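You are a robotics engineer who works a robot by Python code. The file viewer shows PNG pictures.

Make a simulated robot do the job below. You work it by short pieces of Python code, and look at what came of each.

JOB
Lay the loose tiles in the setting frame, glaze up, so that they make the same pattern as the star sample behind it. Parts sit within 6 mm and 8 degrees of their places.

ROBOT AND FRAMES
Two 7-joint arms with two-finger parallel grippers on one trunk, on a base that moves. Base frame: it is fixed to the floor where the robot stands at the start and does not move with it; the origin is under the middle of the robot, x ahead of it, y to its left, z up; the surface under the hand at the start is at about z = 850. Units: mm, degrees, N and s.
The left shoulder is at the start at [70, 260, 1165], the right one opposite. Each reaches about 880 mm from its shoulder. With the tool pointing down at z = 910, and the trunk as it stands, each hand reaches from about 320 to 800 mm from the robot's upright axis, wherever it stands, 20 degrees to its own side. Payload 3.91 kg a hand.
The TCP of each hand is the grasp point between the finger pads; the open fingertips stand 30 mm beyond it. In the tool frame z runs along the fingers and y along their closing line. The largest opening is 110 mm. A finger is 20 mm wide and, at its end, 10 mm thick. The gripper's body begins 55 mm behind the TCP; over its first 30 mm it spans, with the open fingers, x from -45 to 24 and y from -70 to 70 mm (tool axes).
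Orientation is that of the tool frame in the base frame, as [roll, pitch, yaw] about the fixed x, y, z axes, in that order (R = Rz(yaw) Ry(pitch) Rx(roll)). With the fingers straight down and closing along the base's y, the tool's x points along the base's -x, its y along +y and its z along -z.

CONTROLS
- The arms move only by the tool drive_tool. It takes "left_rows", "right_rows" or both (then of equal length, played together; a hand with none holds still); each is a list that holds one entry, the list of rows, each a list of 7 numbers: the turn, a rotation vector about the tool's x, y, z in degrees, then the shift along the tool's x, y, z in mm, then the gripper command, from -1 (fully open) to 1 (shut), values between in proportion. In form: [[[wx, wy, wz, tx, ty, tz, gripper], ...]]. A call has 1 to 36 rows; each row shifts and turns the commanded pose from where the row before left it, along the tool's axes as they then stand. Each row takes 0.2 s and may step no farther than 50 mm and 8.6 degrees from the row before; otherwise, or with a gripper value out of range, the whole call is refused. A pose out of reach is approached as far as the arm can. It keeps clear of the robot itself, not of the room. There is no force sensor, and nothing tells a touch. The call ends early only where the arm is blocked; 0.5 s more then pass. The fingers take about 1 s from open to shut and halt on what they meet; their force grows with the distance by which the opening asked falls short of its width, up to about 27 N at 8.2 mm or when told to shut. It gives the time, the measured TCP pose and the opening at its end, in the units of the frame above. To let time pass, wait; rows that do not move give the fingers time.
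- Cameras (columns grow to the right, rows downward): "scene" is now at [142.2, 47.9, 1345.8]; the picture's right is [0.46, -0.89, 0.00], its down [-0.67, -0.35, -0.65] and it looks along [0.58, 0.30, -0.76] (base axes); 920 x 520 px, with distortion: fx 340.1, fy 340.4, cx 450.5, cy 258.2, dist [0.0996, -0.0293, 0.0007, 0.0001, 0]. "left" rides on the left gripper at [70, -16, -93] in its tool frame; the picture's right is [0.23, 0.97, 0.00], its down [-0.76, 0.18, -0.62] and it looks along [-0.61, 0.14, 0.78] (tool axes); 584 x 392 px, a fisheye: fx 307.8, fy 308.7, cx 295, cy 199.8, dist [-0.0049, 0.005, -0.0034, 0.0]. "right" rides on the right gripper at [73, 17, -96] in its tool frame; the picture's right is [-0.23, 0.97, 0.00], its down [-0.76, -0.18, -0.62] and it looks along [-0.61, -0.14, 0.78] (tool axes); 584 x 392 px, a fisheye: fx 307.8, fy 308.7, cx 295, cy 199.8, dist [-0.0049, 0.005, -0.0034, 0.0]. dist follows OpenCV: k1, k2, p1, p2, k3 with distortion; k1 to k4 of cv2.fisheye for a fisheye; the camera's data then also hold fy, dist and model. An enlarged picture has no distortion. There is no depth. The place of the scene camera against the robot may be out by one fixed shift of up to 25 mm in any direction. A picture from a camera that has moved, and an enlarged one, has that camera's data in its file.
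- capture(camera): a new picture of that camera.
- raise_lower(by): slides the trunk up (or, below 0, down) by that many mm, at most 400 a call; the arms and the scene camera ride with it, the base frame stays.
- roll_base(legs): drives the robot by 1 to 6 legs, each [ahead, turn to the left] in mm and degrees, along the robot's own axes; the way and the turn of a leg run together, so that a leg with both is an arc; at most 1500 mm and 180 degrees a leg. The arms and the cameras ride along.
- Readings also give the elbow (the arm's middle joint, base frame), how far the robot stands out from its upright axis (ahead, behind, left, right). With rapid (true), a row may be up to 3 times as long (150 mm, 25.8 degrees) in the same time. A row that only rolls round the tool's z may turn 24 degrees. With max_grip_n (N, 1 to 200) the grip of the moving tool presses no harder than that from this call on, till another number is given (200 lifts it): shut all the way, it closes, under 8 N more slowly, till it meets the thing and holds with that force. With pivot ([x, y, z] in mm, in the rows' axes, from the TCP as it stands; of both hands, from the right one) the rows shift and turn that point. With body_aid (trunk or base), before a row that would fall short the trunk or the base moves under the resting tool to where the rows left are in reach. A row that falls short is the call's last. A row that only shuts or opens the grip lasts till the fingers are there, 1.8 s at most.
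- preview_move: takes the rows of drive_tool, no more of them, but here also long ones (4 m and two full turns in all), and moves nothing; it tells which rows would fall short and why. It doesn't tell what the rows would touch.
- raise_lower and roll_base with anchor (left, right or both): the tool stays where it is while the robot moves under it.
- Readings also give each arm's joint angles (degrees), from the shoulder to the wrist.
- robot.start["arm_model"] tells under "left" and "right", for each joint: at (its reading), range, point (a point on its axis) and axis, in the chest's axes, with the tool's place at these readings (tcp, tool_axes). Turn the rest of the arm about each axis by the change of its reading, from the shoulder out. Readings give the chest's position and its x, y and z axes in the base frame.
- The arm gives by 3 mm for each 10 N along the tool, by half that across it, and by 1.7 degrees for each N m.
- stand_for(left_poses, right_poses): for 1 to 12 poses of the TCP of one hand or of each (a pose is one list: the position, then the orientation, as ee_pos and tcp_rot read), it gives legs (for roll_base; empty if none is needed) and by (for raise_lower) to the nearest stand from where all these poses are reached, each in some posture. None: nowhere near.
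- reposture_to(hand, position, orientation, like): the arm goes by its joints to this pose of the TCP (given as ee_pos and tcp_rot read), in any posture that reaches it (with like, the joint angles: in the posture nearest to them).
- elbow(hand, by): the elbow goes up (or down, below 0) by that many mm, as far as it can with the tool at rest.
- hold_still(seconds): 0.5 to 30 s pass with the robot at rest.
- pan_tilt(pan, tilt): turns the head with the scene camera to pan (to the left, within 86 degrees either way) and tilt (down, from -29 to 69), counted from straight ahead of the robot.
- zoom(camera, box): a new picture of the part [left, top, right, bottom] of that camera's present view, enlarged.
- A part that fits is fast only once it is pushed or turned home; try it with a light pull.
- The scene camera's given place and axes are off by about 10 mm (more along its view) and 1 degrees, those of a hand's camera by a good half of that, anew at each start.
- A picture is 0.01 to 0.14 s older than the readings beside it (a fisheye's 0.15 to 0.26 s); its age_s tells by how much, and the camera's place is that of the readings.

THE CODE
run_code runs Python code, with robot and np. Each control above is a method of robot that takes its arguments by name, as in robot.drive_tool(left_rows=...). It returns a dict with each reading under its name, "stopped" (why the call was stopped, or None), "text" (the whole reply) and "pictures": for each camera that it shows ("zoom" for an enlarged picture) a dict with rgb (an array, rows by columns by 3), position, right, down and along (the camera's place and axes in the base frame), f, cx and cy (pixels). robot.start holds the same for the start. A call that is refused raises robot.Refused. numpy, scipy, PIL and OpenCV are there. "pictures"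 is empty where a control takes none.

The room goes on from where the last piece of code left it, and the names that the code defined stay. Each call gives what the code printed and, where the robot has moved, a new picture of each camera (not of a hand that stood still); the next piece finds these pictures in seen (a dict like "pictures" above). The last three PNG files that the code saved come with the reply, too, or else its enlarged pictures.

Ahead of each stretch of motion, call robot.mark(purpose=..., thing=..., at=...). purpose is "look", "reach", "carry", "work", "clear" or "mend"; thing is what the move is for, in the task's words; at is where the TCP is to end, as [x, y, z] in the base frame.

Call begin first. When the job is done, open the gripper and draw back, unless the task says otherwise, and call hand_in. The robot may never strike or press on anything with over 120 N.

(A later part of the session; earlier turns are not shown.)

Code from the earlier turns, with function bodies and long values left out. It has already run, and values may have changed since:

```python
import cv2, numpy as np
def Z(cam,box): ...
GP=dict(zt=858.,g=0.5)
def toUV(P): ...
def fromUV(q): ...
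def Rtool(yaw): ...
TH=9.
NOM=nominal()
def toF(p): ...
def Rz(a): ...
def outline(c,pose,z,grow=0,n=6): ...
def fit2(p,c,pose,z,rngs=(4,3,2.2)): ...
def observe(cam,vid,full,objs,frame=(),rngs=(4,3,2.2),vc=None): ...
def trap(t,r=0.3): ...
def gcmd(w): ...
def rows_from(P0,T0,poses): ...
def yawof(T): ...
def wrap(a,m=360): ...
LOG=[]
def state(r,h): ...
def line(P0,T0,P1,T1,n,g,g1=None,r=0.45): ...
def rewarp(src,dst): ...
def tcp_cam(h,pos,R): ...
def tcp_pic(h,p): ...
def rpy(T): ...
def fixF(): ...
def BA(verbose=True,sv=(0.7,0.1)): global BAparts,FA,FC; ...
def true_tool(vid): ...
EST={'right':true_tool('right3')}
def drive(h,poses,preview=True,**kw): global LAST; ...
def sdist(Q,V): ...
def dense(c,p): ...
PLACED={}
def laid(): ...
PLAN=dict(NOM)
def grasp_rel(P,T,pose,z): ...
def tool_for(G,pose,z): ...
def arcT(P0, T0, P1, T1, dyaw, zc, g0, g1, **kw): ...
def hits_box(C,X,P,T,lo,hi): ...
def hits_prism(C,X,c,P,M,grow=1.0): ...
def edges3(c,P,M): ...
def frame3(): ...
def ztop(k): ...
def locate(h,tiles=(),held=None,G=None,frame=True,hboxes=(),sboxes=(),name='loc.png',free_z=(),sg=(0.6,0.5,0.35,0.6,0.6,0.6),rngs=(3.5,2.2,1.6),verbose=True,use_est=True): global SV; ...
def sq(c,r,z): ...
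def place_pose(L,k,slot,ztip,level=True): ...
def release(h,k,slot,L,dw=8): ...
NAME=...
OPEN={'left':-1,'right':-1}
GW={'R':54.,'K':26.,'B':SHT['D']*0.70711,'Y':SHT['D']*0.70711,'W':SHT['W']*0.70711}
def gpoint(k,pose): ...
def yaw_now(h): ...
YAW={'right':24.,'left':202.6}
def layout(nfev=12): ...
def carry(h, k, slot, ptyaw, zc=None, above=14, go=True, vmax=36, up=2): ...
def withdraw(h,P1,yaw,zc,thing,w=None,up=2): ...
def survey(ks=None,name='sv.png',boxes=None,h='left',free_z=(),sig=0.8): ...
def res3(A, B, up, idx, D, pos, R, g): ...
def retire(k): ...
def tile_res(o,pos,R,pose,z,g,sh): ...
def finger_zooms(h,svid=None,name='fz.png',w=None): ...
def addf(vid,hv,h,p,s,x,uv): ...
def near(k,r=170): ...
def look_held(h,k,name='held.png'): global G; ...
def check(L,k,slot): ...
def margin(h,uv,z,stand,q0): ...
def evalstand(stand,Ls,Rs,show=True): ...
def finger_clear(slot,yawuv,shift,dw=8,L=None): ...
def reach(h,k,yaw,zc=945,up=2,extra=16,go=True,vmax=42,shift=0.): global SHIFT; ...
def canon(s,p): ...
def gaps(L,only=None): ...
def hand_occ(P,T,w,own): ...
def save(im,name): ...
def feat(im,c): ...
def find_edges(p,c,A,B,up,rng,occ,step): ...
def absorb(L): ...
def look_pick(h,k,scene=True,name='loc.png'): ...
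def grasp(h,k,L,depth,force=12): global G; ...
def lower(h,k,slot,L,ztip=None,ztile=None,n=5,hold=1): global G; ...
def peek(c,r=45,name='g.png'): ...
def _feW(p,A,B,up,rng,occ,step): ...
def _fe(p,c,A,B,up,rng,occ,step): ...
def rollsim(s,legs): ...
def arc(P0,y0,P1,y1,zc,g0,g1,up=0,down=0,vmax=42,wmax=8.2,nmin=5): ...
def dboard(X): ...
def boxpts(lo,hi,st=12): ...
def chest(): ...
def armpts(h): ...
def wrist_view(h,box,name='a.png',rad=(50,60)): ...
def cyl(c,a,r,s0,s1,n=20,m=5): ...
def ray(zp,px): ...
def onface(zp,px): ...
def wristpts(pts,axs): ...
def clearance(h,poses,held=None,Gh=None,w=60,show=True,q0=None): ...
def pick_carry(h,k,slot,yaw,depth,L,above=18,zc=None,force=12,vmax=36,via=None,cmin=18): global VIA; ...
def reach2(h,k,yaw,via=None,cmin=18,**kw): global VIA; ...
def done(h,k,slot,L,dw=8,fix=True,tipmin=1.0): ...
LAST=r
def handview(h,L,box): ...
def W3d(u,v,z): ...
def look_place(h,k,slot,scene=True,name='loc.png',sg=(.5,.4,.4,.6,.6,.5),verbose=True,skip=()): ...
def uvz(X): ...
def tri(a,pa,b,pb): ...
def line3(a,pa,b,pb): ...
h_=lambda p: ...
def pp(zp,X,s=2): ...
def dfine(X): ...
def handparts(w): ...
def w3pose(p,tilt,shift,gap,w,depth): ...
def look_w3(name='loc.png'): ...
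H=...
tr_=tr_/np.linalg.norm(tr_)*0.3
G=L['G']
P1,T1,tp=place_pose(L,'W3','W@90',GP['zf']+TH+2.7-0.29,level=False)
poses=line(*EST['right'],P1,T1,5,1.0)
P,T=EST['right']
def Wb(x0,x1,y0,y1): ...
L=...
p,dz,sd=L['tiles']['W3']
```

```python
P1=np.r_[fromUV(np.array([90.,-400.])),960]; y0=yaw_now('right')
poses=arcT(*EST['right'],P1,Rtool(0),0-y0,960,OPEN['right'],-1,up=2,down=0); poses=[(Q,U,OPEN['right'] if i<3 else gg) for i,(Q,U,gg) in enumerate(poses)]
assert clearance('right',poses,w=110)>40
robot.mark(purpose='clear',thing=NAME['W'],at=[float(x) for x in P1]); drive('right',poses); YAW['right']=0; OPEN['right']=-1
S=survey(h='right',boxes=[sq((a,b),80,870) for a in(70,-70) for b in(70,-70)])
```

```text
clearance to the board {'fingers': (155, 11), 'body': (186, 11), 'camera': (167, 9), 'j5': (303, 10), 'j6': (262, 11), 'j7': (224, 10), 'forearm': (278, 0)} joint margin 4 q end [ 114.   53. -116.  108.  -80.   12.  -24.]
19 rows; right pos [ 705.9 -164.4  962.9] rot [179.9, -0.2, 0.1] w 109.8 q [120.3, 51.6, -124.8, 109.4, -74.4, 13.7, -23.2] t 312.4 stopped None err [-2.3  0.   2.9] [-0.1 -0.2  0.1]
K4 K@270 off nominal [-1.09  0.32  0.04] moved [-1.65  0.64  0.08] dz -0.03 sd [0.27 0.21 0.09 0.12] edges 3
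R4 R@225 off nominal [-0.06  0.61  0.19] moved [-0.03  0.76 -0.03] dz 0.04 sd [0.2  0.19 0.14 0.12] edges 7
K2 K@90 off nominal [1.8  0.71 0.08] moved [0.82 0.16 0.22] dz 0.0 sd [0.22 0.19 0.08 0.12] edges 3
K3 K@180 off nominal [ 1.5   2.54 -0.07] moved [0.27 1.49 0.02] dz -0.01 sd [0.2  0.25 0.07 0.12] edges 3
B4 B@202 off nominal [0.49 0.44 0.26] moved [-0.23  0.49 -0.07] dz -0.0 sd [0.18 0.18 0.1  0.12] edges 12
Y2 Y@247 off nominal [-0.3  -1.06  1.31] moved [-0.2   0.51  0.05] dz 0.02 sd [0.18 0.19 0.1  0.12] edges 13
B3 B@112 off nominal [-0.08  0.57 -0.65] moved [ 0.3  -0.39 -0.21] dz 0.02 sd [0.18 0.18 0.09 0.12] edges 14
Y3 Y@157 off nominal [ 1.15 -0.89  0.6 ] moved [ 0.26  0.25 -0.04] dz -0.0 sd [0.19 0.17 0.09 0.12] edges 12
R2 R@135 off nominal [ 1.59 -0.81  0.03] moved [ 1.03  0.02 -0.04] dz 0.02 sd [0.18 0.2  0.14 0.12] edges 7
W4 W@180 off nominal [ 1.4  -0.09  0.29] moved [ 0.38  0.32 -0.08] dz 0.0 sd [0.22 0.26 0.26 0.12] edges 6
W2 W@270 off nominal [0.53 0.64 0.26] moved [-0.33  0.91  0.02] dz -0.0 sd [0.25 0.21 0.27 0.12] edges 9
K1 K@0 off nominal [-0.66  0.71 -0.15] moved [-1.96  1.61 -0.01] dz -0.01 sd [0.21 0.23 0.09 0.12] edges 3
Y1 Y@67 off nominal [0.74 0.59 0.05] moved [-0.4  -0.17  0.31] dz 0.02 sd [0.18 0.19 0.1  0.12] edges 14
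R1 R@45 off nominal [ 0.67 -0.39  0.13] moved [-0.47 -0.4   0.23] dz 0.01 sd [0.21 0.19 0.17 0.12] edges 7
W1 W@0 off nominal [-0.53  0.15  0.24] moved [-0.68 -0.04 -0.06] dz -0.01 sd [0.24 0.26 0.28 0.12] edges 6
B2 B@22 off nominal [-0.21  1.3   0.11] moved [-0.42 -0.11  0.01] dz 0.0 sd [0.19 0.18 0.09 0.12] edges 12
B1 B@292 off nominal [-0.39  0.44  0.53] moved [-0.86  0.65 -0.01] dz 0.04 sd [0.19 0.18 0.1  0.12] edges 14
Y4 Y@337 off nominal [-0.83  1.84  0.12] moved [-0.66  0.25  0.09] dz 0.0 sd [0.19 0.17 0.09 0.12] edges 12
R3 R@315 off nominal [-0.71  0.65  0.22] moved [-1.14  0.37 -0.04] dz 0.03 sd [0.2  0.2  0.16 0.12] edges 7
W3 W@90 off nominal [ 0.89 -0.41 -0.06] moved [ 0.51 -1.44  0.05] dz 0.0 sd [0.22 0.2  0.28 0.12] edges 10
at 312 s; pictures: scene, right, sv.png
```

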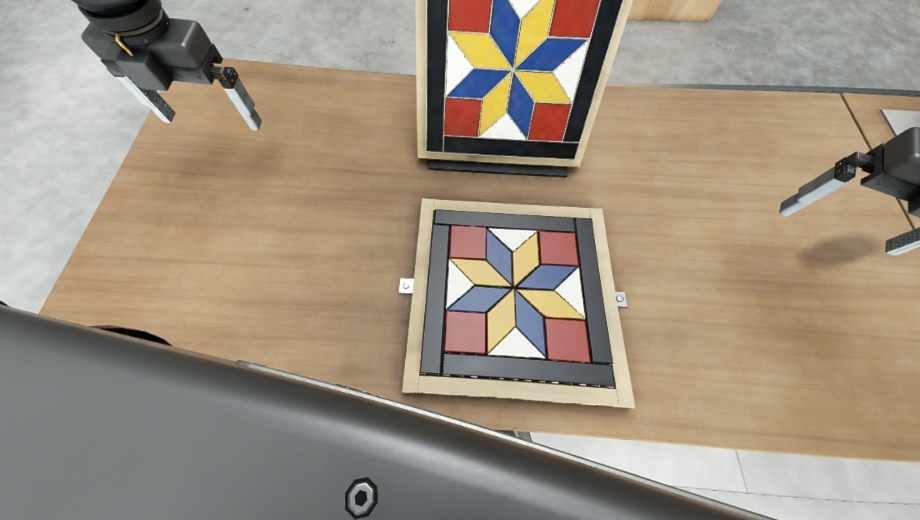

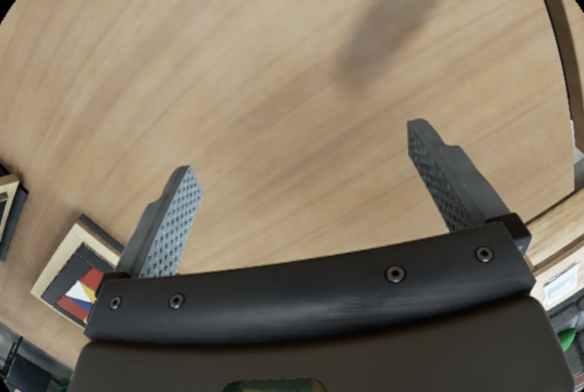

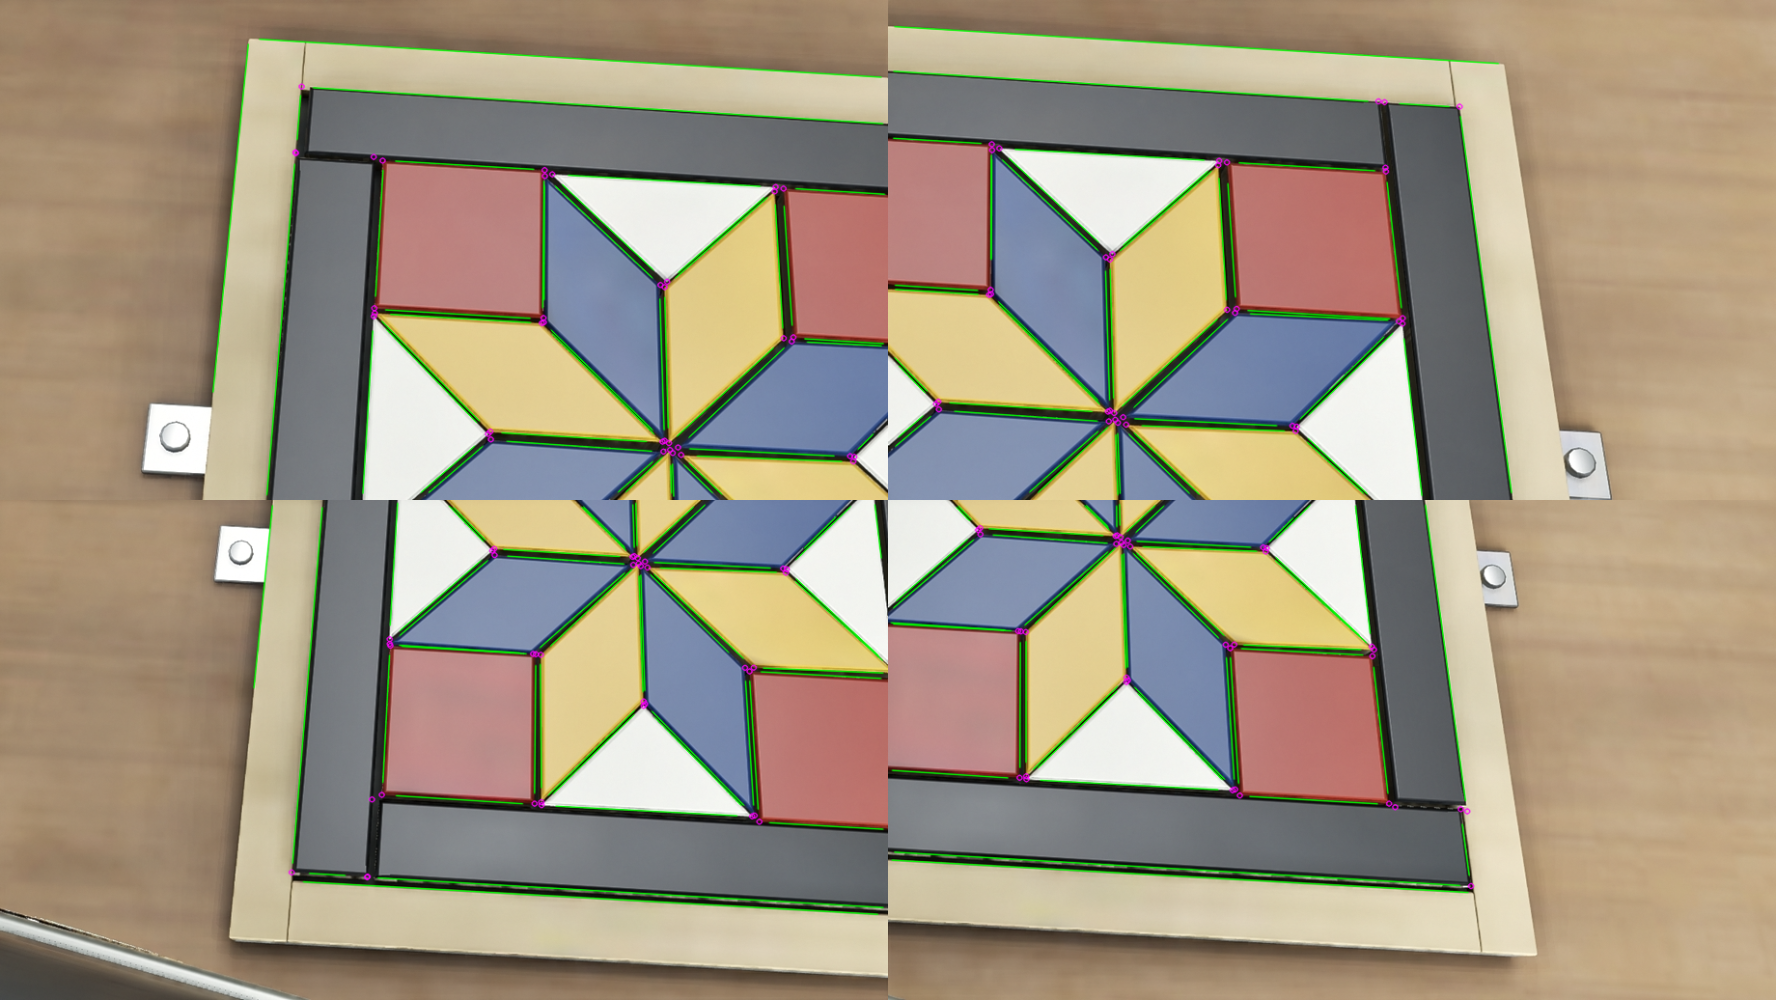

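```python
a=Z('scene',[400,0,650,185]); b=Z('scene',[385,190,650,420]); save(a['rgb'],'a.png'); save(b['rgb'],'b.png'); print(LAST['left_width'],LAST['right_width'],toUV(np.array(LAST['left_ee_pos'])).round(),toUV(np.array(LAST['right_ee_pos'])).round())
```

```text
109.7 109.8 [214. 452.] [  88. -399.]
at 312 s; pictures: a.png, b.png
```

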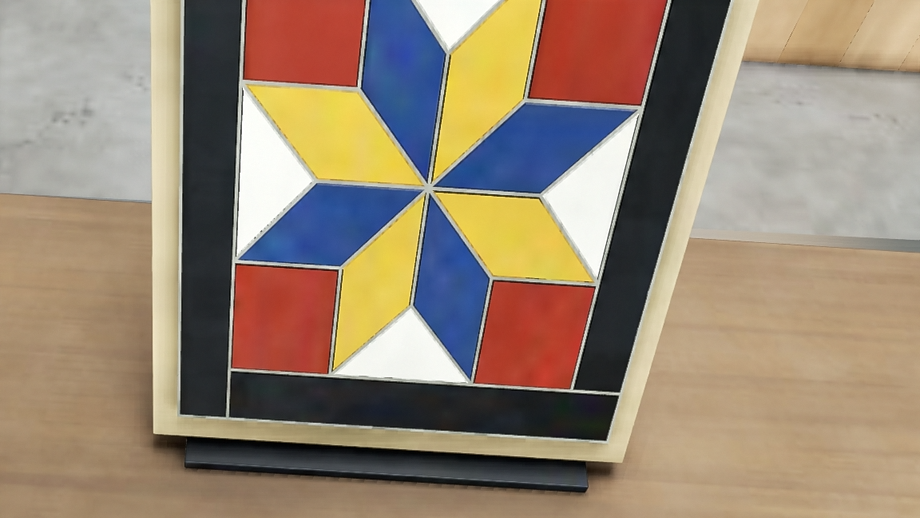

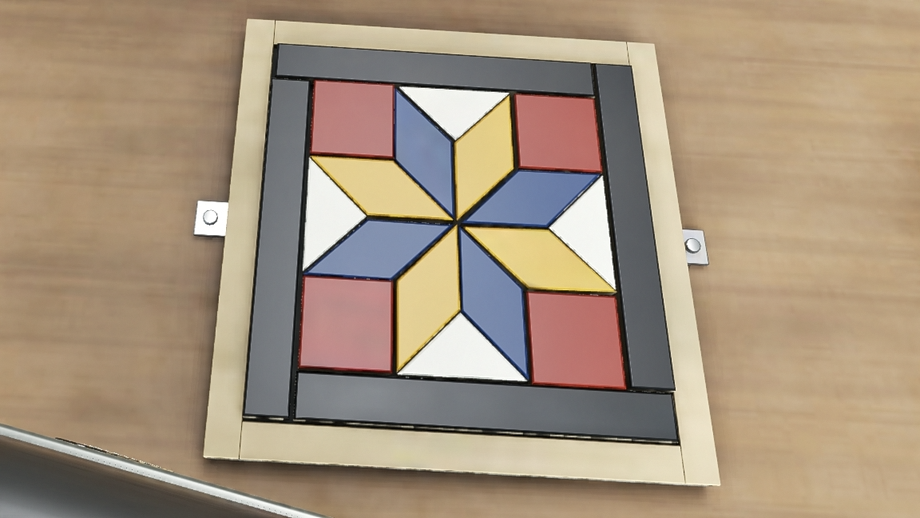

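Request:
hand_in()

```text
Handed in.
```

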